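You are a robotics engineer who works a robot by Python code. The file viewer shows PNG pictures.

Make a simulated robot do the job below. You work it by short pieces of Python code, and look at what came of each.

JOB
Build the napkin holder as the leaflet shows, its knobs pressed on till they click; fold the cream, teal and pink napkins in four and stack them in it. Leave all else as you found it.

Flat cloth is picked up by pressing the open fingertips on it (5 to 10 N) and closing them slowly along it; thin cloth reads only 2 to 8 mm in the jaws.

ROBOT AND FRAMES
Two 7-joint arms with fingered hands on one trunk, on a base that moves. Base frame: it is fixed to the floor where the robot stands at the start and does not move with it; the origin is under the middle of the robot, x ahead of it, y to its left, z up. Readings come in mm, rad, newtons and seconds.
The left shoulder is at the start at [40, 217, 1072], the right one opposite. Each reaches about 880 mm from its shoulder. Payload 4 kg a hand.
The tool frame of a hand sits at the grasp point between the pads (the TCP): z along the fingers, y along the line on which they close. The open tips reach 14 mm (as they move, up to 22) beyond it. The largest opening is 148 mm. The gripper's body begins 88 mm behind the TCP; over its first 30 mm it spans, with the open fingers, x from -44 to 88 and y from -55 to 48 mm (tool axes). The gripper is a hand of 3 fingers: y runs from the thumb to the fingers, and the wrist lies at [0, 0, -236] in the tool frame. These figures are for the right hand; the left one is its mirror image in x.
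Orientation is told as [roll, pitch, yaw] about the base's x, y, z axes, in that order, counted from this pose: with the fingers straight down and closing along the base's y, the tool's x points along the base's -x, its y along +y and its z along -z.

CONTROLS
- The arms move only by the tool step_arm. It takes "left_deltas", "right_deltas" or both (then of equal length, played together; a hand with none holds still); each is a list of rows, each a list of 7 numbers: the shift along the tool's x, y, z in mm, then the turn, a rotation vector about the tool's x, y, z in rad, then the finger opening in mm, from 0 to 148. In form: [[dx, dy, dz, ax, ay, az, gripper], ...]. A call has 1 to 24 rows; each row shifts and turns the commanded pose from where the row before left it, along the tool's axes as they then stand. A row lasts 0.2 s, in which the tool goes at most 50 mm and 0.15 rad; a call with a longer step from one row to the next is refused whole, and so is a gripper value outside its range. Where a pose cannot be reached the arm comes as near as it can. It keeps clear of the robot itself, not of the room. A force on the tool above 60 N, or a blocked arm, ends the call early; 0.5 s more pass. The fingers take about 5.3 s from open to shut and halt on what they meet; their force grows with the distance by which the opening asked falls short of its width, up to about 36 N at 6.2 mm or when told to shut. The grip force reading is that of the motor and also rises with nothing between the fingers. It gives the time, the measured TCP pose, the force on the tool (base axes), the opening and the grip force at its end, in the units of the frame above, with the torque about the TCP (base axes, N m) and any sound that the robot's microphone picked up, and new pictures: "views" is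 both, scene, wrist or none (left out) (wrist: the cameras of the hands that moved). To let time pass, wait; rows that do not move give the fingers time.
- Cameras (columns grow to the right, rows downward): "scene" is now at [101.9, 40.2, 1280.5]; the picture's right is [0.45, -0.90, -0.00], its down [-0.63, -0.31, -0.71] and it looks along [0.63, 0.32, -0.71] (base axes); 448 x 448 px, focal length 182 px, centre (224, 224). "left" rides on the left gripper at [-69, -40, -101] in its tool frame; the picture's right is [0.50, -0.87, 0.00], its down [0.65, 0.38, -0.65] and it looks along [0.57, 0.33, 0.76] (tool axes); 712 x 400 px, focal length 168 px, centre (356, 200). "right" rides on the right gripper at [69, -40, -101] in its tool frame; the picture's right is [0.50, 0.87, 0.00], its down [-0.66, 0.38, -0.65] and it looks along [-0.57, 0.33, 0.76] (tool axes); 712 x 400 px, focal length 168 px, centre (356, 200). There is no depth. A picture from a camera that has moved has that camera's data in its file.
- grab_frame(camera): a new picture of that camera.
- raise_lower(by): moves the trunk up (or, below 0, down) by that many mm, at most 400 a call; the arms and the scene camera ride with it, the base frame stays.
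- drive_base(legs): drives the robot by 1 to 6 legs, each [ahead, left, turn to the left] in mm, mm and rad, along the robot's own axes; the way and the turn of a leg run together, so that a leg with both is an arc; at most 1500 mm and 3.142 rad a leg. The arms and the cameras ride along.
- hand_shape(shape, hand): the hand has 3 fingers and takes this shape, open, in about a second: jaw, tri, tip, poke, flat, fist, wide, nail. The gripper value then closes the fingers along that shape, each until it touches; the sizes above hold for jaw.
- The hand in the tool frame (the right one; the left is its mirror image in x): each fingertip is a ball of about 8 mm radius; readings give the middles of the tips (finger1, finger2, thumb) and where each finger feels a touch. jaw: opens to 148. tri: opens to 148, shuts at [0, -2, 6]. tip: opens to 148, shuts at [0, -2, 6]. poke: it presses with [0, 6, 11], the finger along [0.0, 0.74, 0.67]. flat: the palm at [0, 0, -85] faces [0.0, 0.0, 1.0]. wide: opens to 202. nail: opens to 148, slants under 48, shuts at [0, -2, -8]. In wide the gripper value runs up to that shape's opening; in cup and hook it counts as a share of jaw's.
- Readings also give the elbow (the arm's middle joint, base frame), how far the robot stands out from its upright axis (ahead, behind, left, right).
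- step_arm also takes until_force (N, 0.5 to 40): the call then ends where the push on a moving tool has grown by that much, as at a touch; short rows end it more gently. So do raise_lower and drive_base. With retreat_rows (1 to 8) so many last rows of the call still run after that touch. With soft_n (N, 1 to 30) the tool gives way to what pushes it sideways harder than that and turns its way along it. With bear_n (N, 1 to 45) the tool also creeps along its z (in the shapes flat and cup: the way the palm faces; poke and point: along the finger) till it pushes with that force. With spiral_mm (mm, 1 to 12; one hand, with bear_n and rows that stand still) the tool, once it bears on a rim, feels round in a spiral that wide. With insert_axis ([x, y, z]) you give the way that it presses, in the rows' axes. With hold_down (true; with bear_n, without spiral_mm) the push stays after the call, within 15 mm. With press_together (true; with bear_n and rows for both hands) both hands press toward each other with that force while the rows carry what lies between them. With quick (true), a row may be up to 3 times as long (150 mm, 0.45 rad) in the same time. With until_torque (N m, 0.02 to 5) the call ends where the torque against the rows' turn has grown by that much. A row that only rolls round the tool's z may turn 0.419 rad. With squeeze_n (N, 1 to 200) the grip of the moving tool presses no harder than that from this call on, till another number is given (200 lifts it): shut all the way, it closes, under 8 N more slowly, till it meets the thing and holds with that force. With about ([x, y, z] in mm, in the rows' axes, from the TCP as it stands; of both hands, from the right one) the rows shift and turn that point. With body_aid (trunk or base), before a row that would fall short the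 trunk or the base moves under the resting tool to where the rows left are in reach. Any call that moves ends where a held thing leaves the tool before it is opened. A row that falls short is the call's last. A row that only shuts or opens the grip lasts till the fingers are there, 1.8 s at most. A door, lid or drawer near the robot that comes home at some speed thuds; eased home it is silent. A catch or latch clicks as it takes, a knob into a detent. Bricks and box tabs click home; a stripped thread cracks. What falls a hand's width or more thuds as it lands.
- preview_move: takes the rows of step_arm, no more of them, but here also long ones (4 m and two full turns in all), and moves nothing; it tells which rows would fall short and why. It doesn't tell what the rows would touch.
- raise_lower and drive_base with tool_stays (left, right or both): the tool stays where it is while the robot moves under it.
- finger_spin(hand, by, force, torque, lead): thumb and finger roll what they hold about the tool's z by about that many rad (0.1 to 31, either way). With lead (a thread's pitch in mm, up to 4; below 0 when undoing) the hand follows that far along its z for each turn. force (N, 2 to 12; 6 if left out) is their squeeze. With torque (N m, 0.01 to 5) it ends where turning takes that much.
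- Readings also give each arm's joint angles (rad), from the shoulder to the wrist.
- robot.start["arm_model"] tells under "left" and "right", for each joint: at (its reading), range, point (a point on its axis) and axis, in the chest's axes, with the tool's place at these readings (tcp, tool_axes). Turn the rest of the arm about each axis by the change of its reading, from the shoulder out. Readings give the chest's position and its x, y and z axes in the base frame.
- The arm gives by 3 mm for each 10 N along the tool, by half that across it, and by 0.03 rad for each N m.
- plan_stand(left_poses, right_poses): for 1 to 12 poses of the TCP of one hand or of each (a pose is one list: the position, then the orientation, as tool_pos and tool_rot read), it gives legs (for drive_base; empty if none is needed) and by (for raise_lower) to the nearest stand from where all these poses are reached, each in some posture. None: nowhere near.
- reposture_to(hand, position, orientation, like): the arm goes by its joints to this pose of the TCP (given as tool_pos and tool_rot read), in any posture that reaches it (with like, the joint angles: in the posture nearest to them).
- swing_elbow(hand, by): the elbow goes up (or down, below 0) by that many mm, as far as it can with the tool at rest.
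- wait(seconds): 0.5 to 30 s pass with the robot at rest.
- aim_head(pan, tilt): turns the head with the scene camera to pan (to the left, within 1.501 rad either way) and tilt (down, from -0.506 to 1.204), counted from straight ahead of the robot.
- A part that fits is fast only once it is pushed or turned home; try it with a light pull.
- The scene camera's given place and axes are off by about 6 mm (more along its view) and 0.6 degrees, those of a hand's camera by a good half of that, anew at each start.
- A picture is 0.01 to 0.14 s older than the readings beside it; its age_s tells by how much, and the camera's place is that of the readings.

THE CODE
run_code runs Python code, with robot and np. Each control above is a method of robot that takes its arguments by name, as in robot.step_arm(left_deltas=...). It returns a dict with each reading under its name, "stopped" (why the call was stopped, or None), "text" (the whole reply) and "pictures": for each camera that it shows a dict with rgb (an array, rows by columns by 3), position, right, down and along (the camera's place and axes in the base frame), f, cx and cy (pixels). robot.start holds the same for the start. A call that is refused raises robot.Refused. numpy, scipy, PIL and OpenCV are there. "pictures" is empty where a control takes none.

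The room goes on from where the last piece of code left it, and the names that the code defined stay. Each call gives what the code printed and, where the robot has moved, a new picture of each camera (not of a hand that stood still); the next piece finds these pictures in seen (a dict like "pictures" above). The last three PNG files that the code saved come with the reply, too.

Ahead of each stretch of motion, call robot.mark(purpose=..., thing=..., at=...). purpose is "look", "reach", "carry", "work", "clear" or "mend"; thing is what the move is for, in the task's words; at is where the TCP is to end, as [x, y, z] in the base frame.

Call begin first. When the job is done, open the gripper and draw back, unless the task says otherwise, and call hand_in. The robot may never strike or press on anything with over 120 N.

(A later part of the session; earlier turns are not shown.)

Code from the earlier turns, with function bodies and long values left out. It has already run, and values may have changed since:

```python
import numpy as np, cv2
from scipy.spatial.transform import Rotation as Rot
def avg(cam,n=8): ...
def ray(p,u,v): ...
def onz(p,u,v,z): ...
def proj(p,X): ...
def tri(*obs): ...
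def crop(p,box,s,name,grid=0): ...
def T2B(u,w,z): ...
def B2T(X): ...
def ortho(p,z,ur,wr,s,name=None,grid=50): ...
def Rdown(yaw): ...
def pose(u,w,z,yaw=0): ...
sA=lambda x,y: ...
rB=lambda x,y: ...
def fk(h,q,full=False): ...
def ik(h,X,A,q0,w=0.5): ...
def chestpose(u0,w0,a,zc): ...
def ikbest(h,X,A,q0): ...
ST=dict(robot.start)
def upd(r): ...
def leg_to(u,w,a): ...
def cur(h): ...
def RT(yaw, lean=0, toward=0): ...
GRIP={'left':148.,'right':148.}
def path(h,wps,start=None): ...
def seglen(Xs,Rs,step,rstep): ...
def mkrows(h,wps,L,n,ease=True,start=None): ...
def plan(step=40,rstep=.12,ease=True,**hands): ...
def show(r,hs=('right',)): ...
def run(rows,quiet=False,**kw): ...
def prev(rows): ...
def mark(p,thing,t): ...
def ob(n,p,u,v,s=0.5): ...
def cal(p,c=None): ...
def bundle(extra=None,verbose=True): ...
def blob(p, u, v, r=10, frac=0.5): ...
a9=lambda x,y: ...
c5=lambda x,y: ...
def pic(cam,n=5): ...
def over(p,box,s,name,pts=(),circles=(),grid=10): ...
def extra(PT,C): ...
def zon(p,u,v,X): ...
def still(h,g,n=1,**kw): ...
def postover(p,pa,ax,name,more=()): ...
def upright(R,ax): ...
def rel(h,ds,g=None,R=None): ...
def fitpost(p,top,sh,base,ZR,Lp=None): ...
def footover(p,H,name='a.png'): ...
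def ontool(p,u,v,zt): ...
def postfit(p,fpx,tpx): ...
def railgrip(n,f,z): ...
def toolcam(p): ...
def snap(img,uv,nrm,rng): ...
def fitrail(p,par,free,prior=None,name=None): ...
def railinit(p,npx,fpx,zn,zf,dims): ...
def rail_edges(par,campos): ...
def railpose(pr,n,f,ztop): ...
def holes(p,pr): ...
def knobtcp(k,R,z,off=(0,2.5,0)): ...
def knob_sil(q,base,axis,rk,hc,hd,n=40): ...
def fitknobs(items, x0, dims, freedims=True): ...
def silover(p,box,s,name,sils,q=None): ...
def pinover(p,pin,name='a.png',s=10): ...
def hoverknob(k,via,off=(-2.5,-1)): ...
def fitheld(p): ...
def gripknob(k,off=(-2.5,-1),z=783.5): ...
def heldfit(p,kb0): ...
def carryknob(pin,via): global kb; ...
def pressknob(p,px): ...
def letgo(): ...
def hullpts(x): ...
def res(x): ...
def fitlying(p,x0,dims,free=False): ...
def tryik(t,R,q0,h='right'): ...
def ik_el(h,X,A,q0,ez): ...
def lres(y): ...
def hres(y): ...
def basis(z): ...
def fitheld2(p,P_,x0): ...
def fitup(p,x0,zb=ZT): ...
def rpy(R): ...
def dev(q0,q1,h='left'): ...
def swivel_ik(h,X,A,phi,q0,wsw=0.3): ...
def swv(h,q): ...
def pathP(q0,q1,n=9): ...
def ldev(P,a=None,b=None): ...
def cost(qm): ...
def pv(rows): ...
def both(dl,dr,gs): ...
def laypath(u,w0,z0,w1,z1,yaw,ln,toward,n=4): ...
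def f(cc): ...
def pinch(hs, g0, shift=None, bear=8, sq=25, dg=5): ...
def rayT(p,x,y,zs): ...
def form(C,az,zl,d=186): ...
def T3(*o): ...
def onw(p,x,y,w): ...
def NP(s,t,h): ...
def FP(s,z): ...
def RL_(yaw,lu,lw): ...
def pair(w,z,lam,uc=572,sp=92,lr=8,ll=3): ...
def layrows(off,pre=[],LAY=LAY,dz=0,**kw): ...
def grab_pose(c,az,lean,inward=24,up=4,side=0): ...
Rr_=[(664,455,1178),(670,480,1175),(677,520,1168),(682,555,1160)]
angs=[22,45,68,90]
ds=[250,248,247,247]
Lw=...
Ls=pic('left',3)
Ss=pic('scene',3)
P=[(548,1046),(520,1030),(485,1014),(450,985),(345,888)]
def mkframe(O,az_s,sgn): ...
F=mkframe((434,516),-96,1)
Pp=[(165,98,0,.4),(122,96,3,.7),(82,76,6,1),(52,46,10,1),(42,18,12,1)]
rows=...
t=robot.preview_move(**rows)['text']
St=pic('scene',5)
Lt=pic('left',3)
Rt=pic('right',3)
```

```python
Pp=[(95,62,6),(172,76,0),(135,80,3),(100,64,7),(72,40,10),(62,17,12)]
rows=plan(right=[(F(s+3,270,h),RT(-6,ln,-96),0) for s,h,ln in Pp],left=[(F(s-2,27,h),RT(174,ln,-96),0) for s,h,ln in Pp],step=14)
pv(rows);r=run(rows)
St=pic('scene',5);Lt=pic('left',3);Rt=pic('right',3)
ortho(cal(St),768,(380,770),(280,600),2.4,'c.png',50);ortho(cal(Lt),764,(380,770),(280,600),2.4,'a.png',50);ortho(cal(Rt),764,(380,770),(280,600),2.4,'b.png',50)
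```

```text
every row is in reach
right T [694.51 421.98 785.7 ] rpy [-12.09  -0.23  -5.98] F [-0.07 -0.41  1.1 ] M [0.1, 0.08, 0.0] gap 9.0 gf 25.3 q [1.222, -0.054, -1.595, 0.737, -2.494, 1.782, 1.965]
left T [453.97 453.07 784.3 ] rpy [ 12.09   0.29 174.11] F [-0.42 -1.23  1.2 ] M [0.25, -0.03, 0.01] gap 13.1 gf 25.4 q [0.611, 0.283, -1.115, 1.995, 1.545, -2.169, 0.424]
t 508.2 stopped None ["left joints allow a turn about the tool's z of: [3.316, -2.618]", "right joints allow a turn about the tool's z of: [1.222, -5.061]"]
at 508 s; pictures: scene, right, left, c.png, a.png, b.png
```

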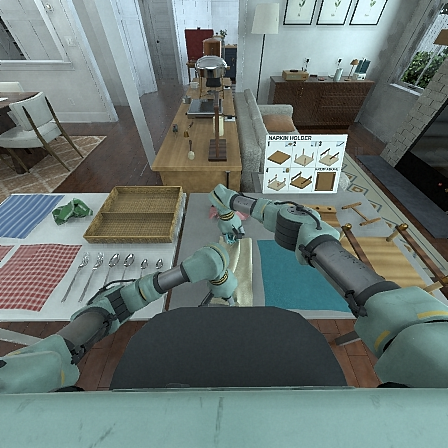

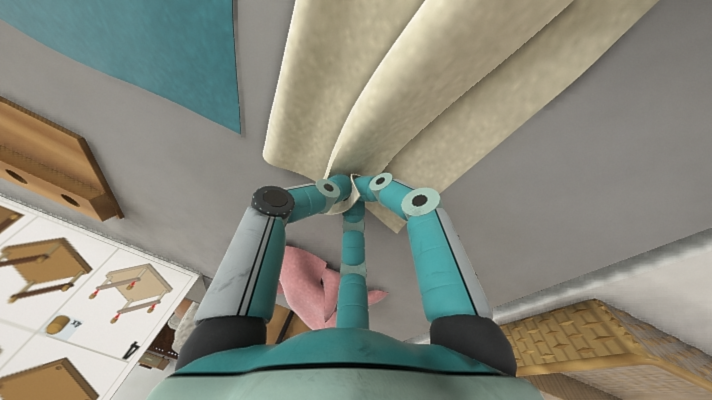

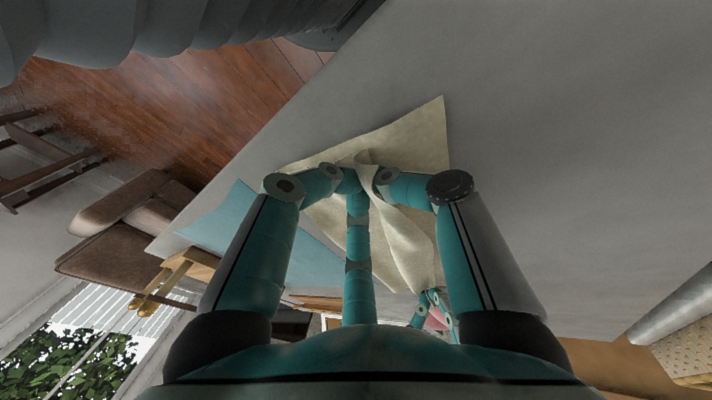

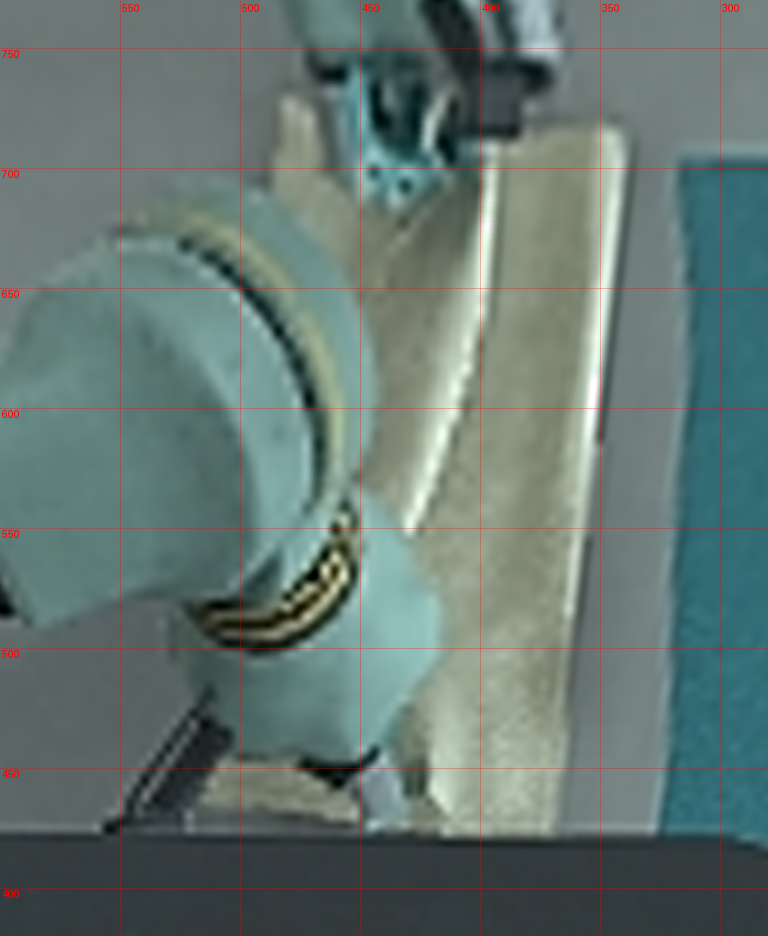

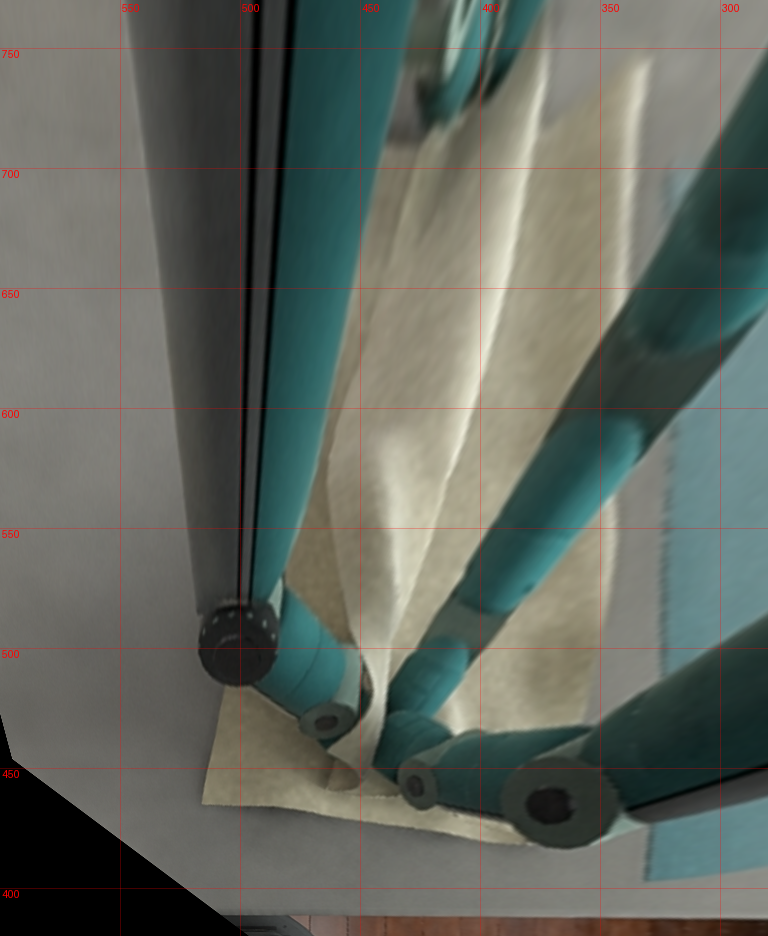

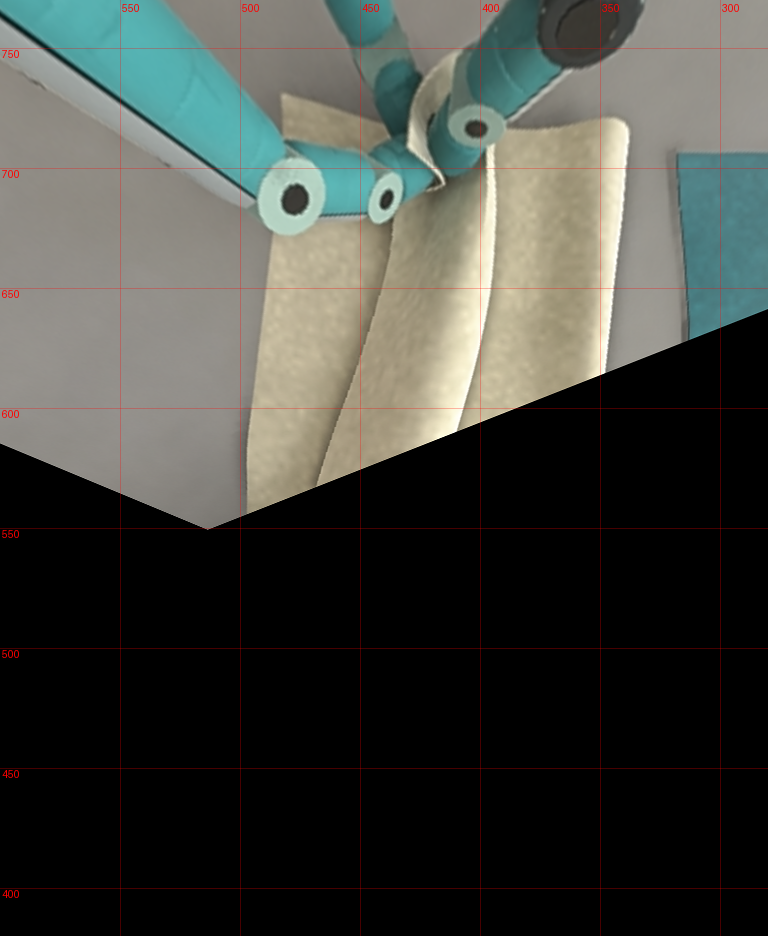

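```python
mark('clear','cream napkin',(660,470,870))
rows=plan(right=[(F(58,270,18),RT(-6,12,-96),38)],left=[(F(53,27,18),RT(174,12,-96),38)],step=1,ease=False)
r=run(rows,quiet=True);print(r['stopped'])
rows=plan(right=[(F(25,270,19),RT(-6,14,-96),40),(F(0,268,30),RT(-6,14,-96),44),(F(-10,255,70),RT(-6,10,-96),50),((620,400,900),RT(-6),60)],
          left=[(F(20,27,19),RT(174,14,-96),40),(F(-5,27,30),RT(174,14,-96),44),(F(-25,30,70),RT(174,8,-96),50),((500,600,900),RT(174),60)],step=18)
pv(rows);r=run(rows)
Su=pic('scene',7);Lu=pic('left',3);Ru=pic('right',3)
ortho(cal(Su),765,(380,770),(280,600),2.4,'c.png',50);ortho(cal(Lu),764,(380,770),(280,600),2.4,'a.png',50);ortho(cal(Ru),764,(380,770),(280,600),2.4,'b.png',50)
```

```text
None
right hand would fall short: row 3, 4 (row 3: the arm is stretched; short by 14.0 mm and 0.0 rad; another posture of the arm reaches the last pose; with body_aid the robot looks for a place from which the rows are in reach)
right T [700.14 459.43 786.3 ] rpy [-13.69  -0.23  -6.1 ] F [ 0.06 -0.35  1.2 ] M [0.09, 0.03, 0.0] gap 42.2 gf 0.1 q [1.22, -0.298, -1.593, 0.304, -2.466, 1.724, 1.817]
left T [460.7  503.11 789.  ] rpy [ 14.09   0.11 173.82] F [-1.08 -1.49  1.6 ] M [0.33, -0.05, 0.02] gap 44.2 gf 0.0 q [0.578, 0.417, -1.026, 2.063, 1.583, -2.114, 0.304]
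t 512.5 stopped None ['right hand out of reach, approached as far as the arm can: row 3 (row 3: the arm is stretched; short by 14.0 mm and 0.0 rad)', "left joints allow a turn about the tool's z of: [3.316, -2.618]", "right joints allow a turn about the tool's z of: [1.222, -4.887]"]
at 513 s; pictures: scene, right, left, c.png, a.png, b.png
```

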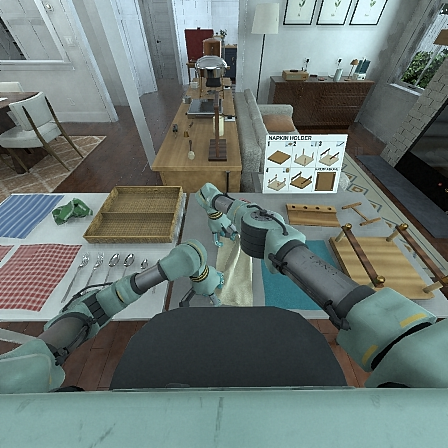

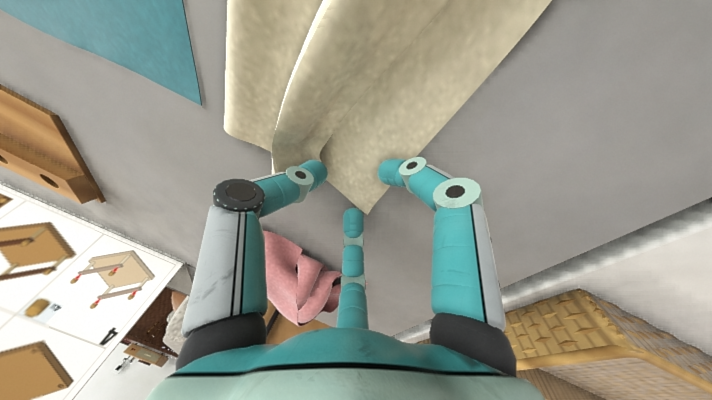

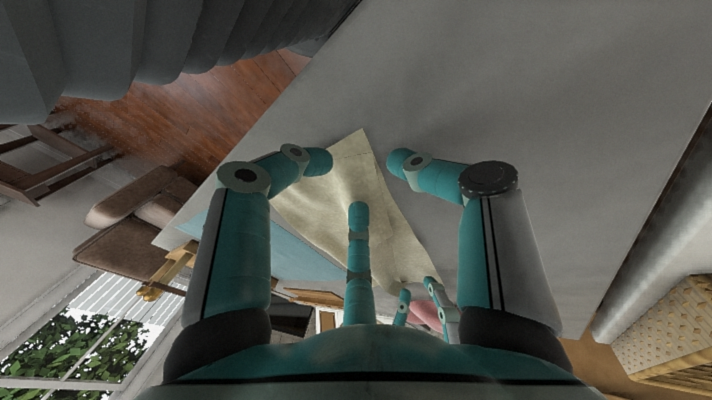

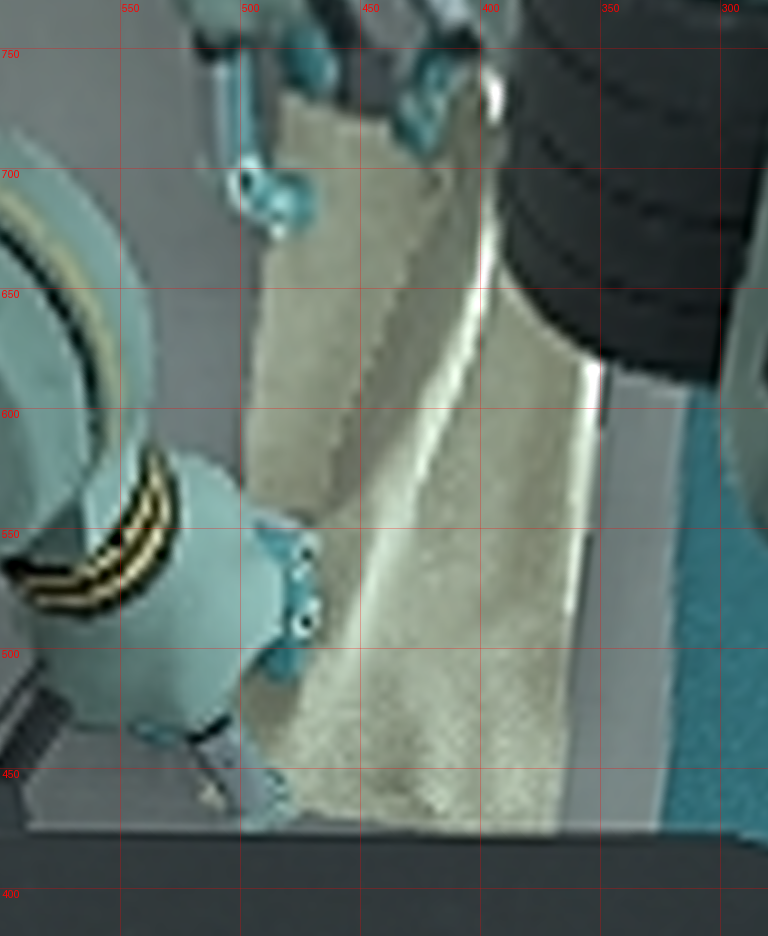

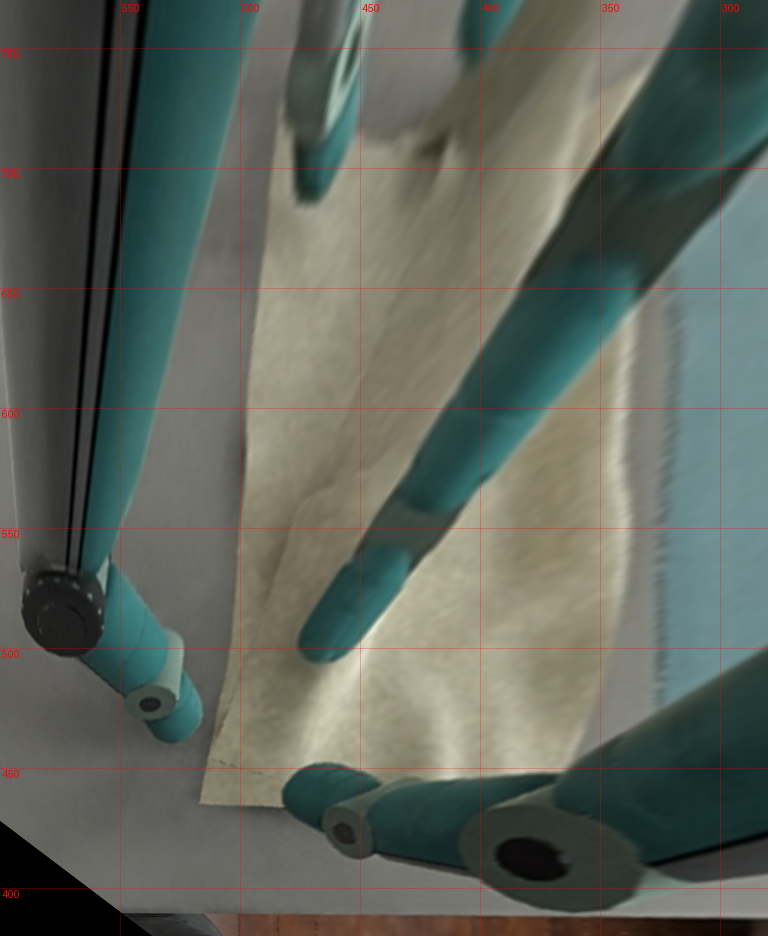

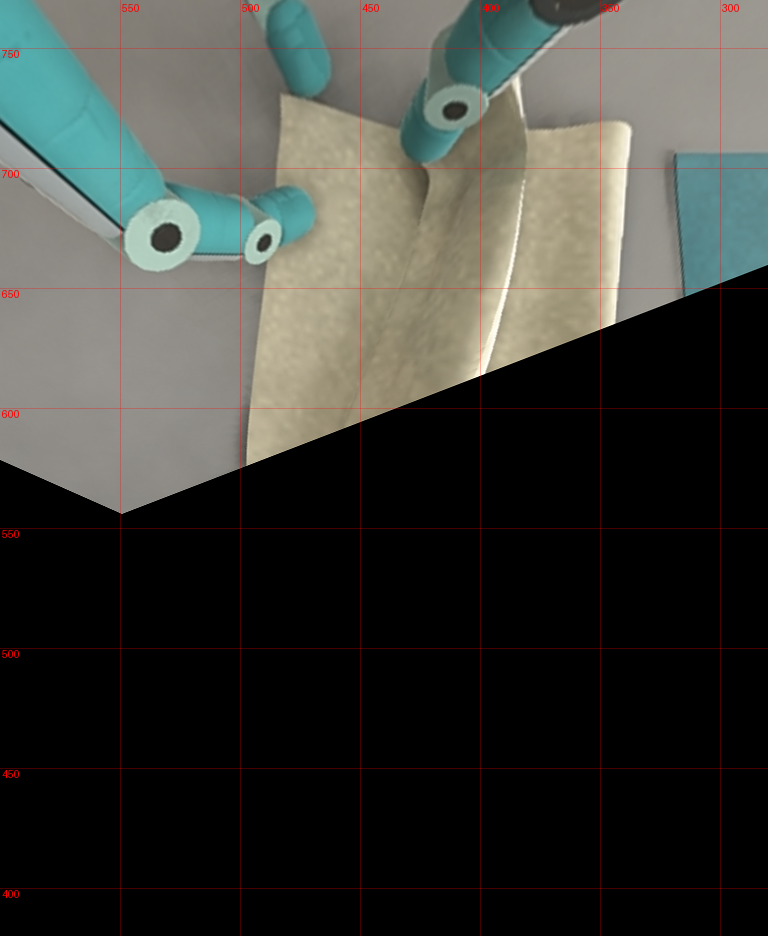

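```python
mark('reach','cream napkin',(478,370,780))
rows=plan(right=[((690,452,830),RT(-6,8,-96),48),((600,390,860),RT(-6),54),((478,355,835),RT(-6),54)],
          left=[((462,515,822),RT(174,6,-96),48),((475,530,840),RT(174),54),((490,520,835),RT(174),54)],step=22)
pv(rows);r=run(rows)
Su=pic('scene',7);Lu=pic('left',3);Ru=pic('right',3)
ortho(cal(Su),765,(380,770),(280,600),2.4,'c.png',50);ortho(cal(Lu),764,(380,770),(280,600),2.4,'a.png',50);ortho(cal(Ru),764,(380,770),(280,600),2.4,'b.png',50)
```

```text
every row is in reach
right T [477.14 354.02 836.2 ] rpy [-0.29  0.   -5.7 ] F [-0.42 -0.47  0.  ] M [0.11, -0.02, 0.0] gap 53.1 gf 0.0 q [1.115, 0.56, -1.538, 2.133, -2.651, 1.955, 2.588]
left T [489.38 519.79 834.6 ] rpy [  0.11  -0.11 173.99] F [-0.35 -1.81  0.2 ] M [0.3, 0.06, 0.0] gap 53.8 gf 0.1 q [0.904, 0.379, -1.262, 2.023, 1.876, -2.334, 0.661]
t 516.6 stopped None ["left joints allow a turn about the tool's z of: [3.84, -2.443]", "right joints allow a turn about the tool's z of: [0.524, -6.283]"]
at 517 s; pictures: scene, right, left, c.png, a.png, b.png
```

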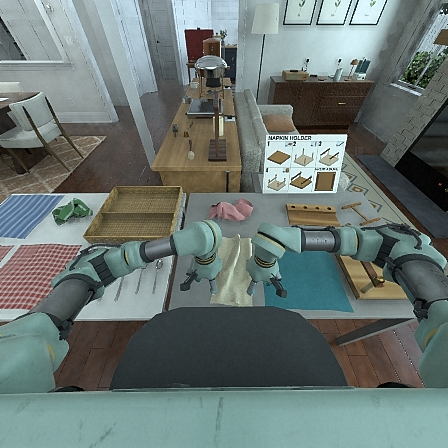

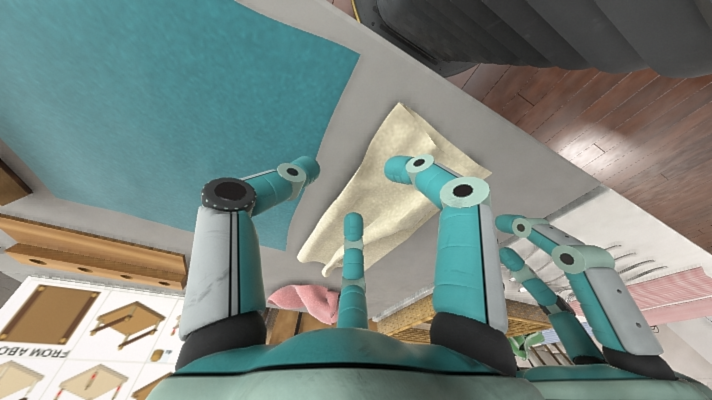

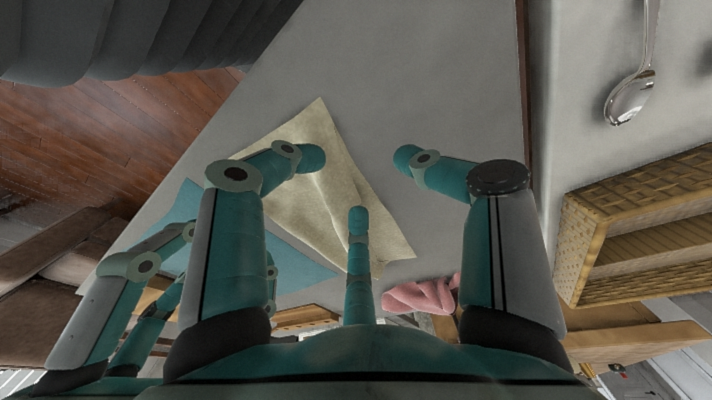

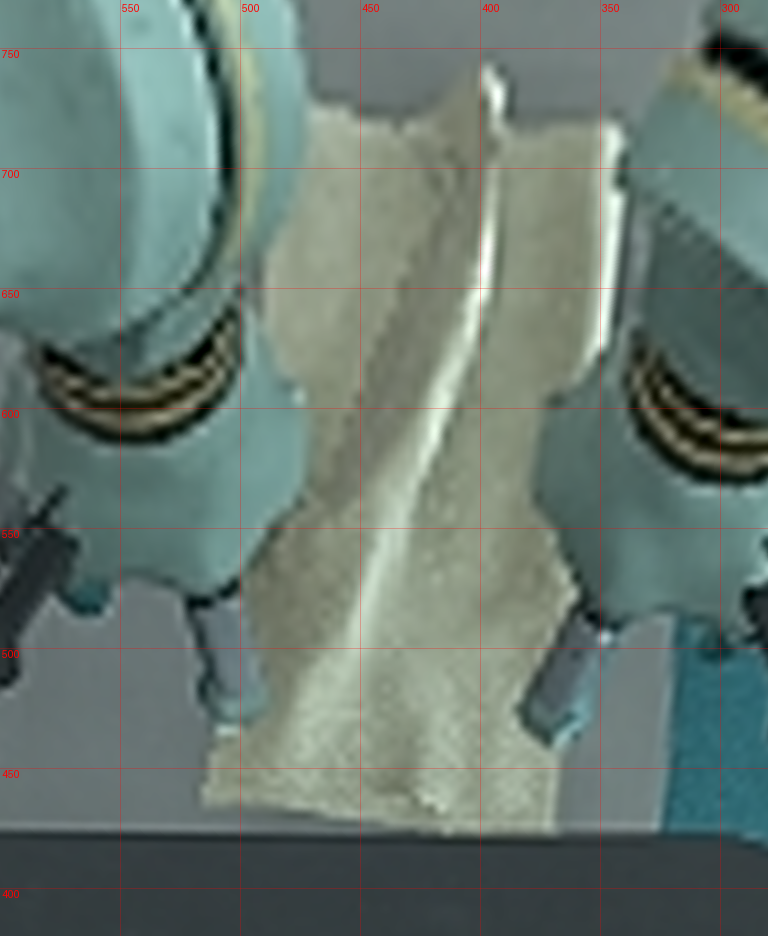

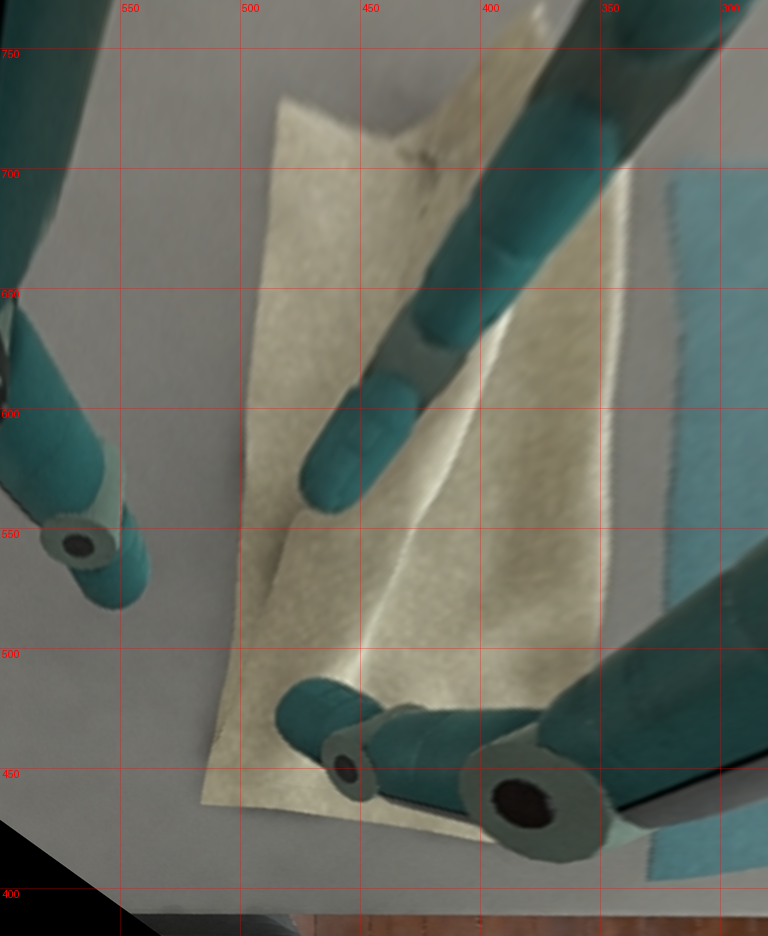

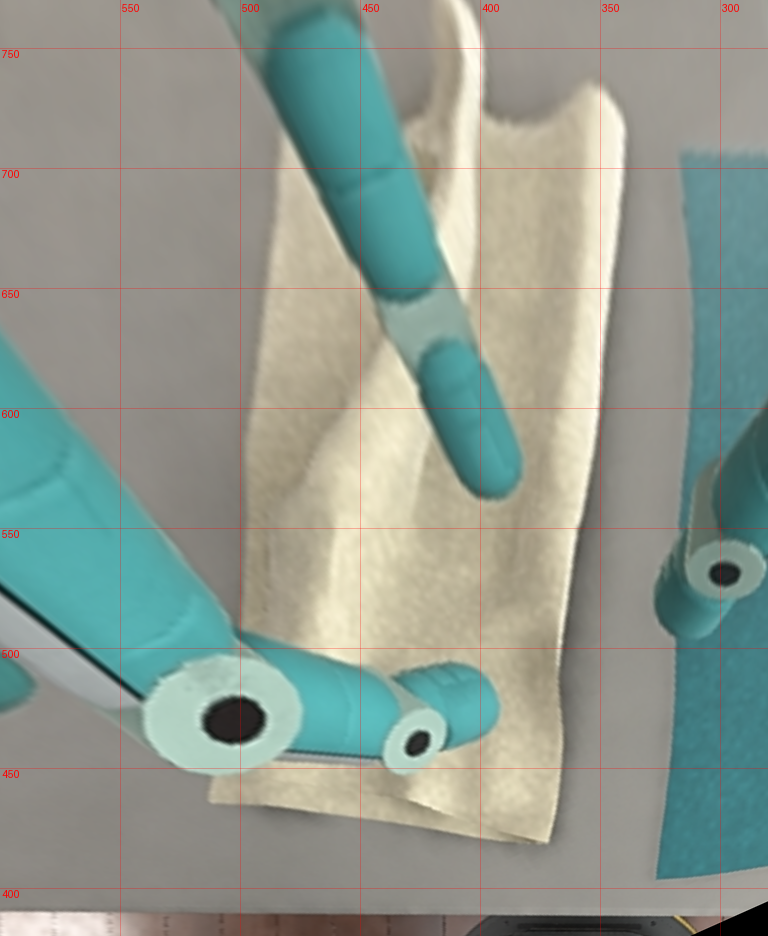

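```python
def pinch2(spec,g0,bear=10,sq=25,dg=4.5,endlean=4):
    # spec: hand -> (yaw, inward shift); straddle pinch, thumb outward
    hs=list(spec)
    r=run({h+'_deltas':[[0,0,0,0,0,0,float(g0)]]*4 for h in hs},bear_n=bear,quiet=True)
    print('pressed',{h:ST[h+'_contact_force'][2] for h in hs},[B2T(cur(h)[0]) for h in hs])
    gs=list(np.arange(g0-dg,2,-dg))+[0];gp=g0
    for k in range(4):
        a=1-np.array([gp]+gs)/g0
        rows={h+'_deltas':[[0,float(spec[h]*(a[i+1]-a[i])),0,float(-np.radians(endlean)*(a[i+1]**2-a[i]**2)),0,0,float(g)] for i,g in enumerate(gs)]+[[0,0,0,0,0,0,0]] for h in hs}
        r=run(rows,bear_n=bear,squeeze_n=sq,quiet=True)
        if not r['stopped']: break
        print('stop:',r['stopped']);gp=min(ST[h+'_finger_gap'] for h in hs);gs=[g for g in gs if g<gp-3] or [0]
    for h in hs: GRIP[h]=0
    show(r,hs);print([ST[h+'_fingertips'] for h in hs]);return r
# check the sense of the lean: fingertips must point inward (tool +y)
R_=RT(-6);print(B2T((R_@Rot.from_rotvec([-.07,0,0]).as_matrix())[:,2]),B2T(R_[:,1]))
chk=plan(right=[((478,368.5,800),RT(-6),54),((478,368.5,779),RT(-6),54),((478.7,375.5,777),RT(-6,1,84),27),((479.5,382.5,776),RT(-6,4,84),0)],
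         left=[((492,495.5,800),RT(174),54),((492,495.5,779),RT(174),54),((491.3,488.5,777),RT(174,1,-96),27),((490.5,481.5,776),RT(174,4,-96),0)],step=7)
pv(chk)
```

```text
[ 0.01  0.07 -1.  ] [0.1  0.99 0.  ]
every row is in reach
at 517 s; pictures: scene
```

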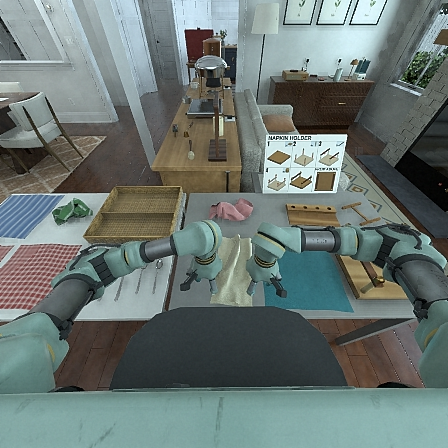

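```python
r=run(plan(right=[((478,368.5,802),RT(-6),56),((478,368.5,781),RT(-6),56)],left=[((492,495.5,802),RT(174),56),((492,495.5,782),RT(174),56)],step=10),quiet=True)
mark('work','cream napkin',(479,382,775))
r=pinch2({'left':14,'right':14},56)
Lv=pic('left',3);Rv=pic('right',3)
crop(Lv,(236,60,476,280),4,'a.png',20);crop(Rv,(236,60,476,280),4,'b.png',20)
```

```text
pressed {'left': 5.8, 'right': 11.8} [array([491.95, 496.02, 776.8 ]), array([477.64, 369.28, 775.1 ])]
left T [492.29 484.21 772.  ] rpy [  3.61   0.11 173.99] F [ 0.14  3.1  10.7 ] M [0.26, 0.04, 0.02] gap 21.1 gf 25.2 q [0.71, 0.286, -1.173, 1.854, 1.588, -2.211, 0.405]
right T [479.26 383.83 774.2 ] rpy [ 4.3   0.11 -6.21] F [-0.64  0.28  4.9 ] M [0.11, -0.02, 0.01] gap 10.9 gf 25.4 q [0.955, 0.517, -1.52, 1.997, -2.719, 1.785, 2.588]
t 522.8 stopped None ['left_touch: [-, -, [0.1, -10.7, 11.2]]', "left joints allow a turn about the tool's z of: [3.316, -2.618]", "right joints allow a turn about the tool's z of: [0.524, -6.283]"]
[[[-6.6, 2.3, 0.0], [8.4, 3.6, 0.7], [0.0, -10.7, 1.9]], [[7.4, 1.0, 3.2], [-7.0, 0.9, 4.4], [-0.3, -12.2, 4.3]]]
at 523 s; pictures: scene, right, left, a.png, b.png
```

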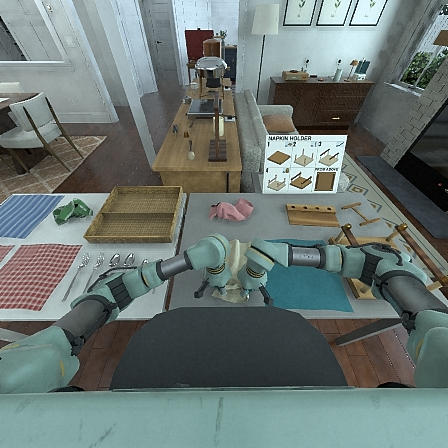

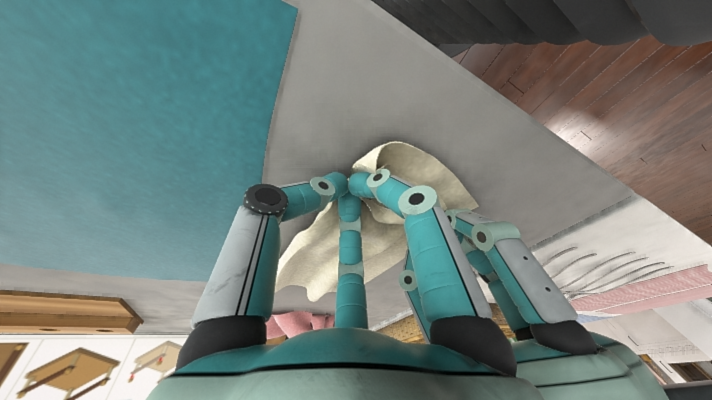

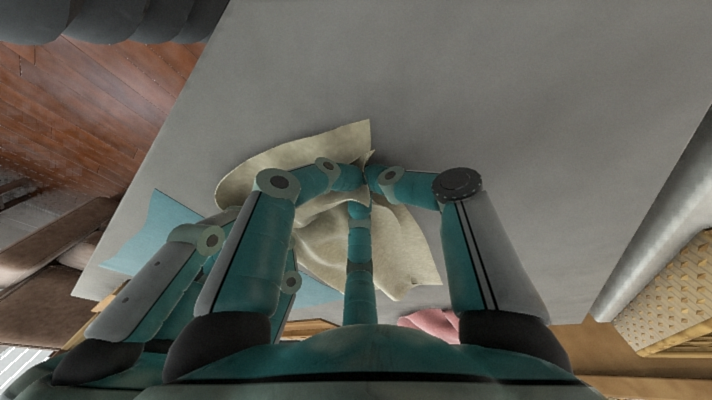

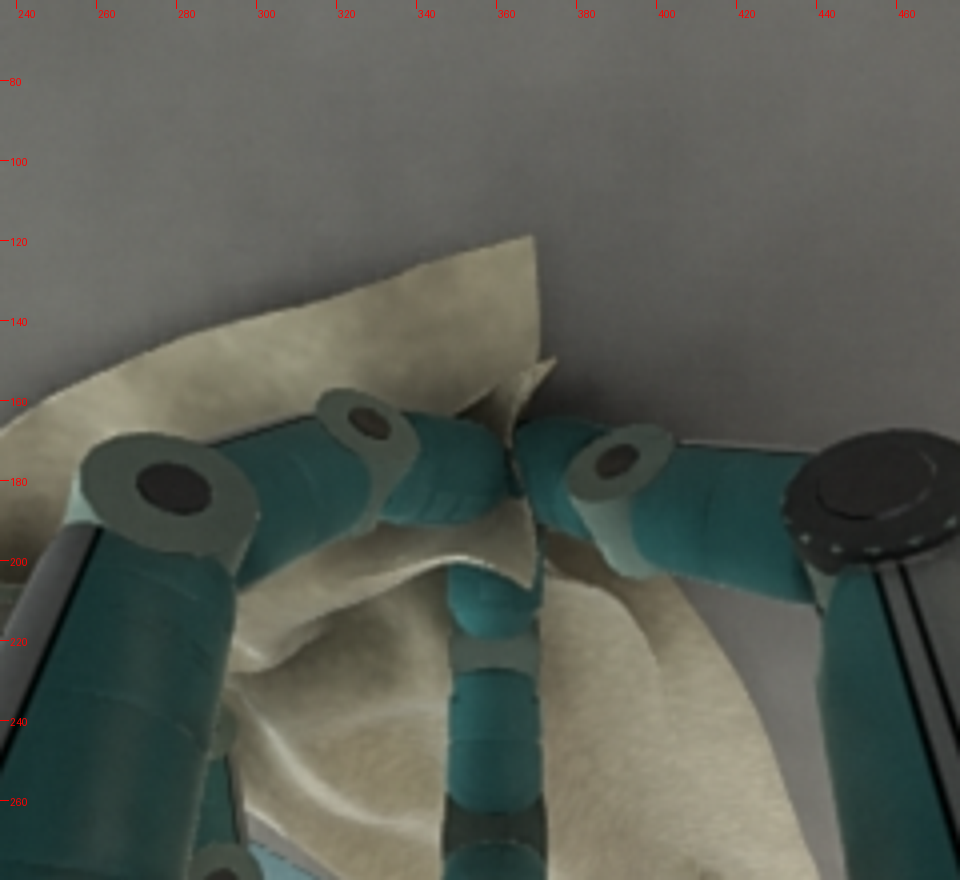

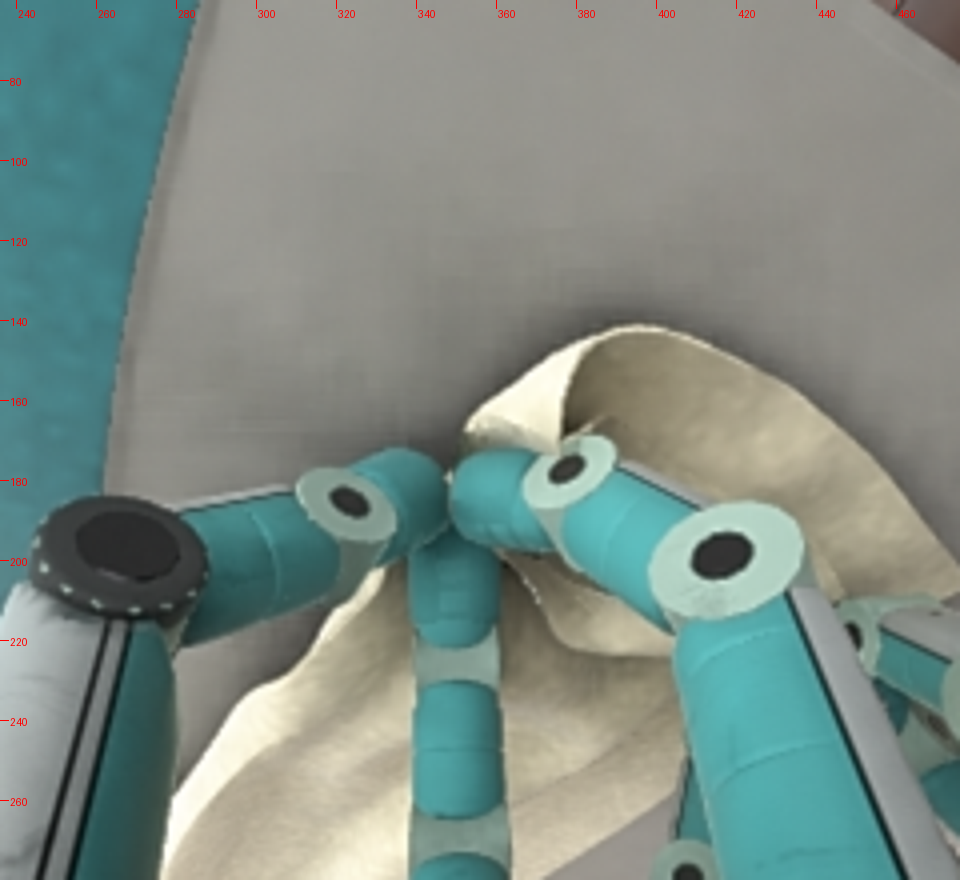

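```python
ortho(cal(Lv),762,(380,770),(280,600),2.4,'a.png',50);ortho(cal(Rv),762,(380,770),(280,600),2.4,'b.png',50)
Sv=pic('scene',5);crop(Sv,(190,220,290,315),9,'c.png',10)
```

```text
at 523 s; pictures: a.png, b.png, c.png
```

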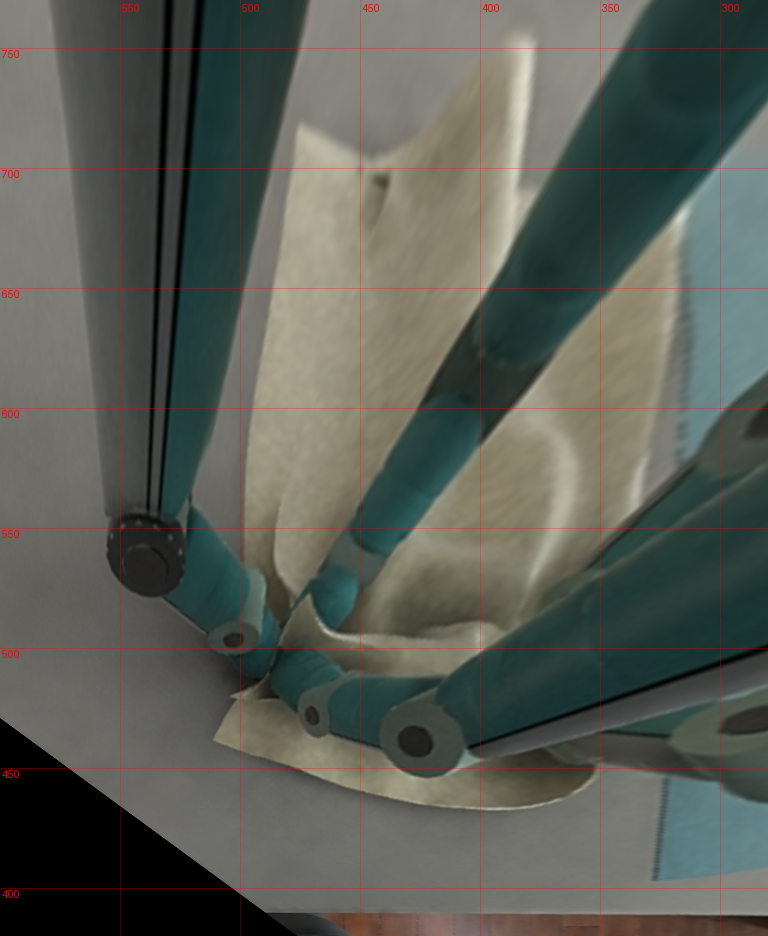

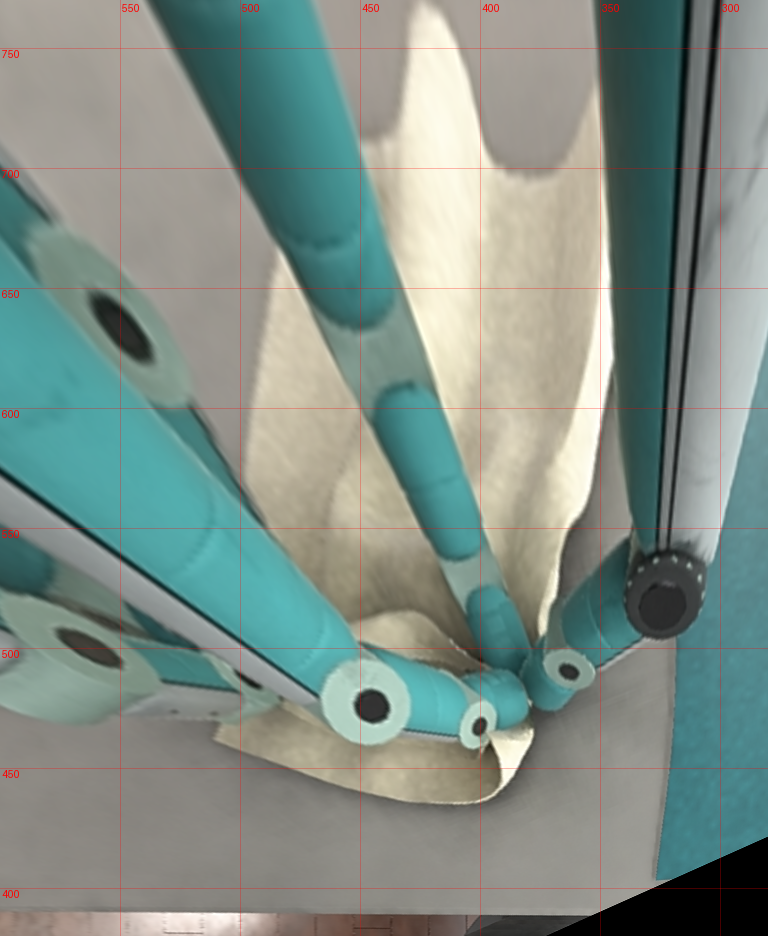

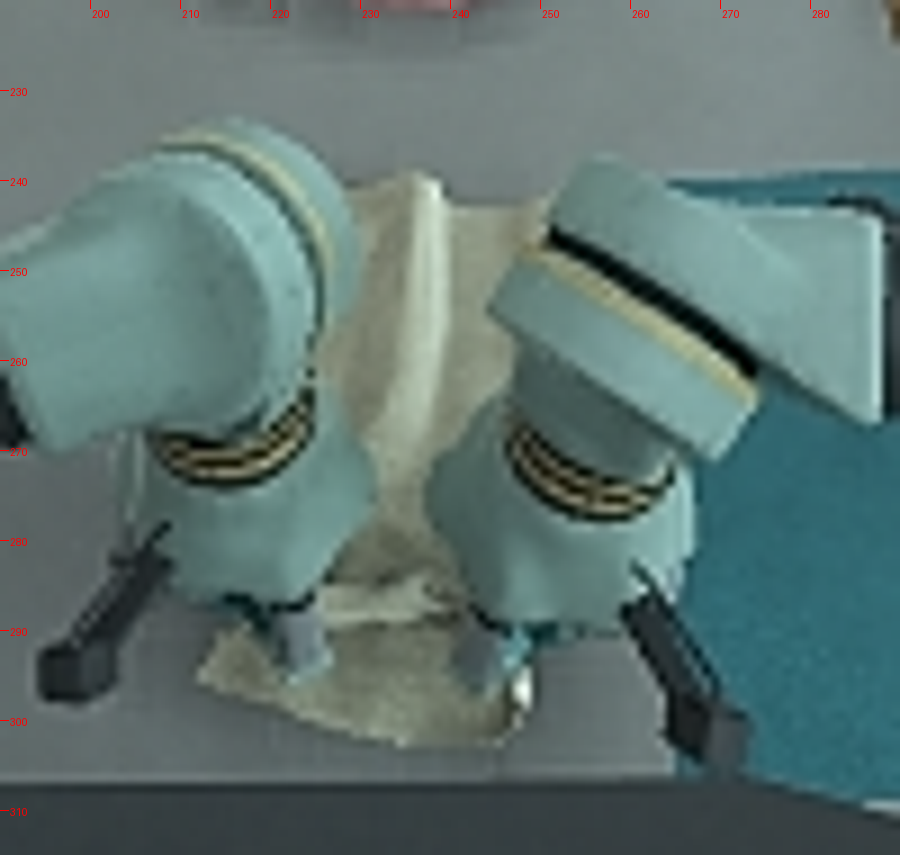

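```python
mark('carry','cream napkin',(480,385,1060))
rows=plan(right=[((481,383,800),RT(-6,4,84),0),((500,383,860),RT(-3,4,87),0)],left=[((494,484,800),RT(174,4,-96),0),((506,485,860),RT(177,4,-93),0)],step=10)
pv(rows);r=run(rows);print(ST['left_fingertips'],ST['right_fingertips'])
Lv=pic('left',3);Rv=pic('right',3)
crop(Lv,(236,60,476,280),4,'a.png',20);crop(Rv,(236,60,476,280),4,'b.png',20)
```

```text
every row is in reach
right T [500.18 382.08 857.5 ] rpy [ 4.13  0.11 -2.89] F [-0.08 -0.18 -0.5 ] M [0.06, -0.02, -0.01] gap 10.6 gf 25.0 q [1.133, 0.522, -1.461, 2.075, -2.581, 1.925, 2.508]
left T [505.01 483.39 856.6 ] rpy [  4.01   0.   176.8 ] F [ 0.33 -0.25  0.8 ] M [0.03, 0.05, -0.02] gap 17.6 gf 24.9 q [0.955, 0.314, -1.236, 1.963, 1.888, -2.276, 0.674]
t 525.3 stopped None ["left joints allow a turn about the tool's z of: [3.84, -2.443]", "right joints allow a turn about the tool's z of: [0.698, -6.283]"]
[[-6.9, 1.9, 1.2], [7.7, 3.3, 1.6], [0.0, -10.7, 1.9]] [[7.4, 1.0, 3.2], [-7.0, 0.9, 4.4], [-0.3, -12.2, 4.3]]
at 525 s; pictures: scene, right, left, a.png, b.png
```

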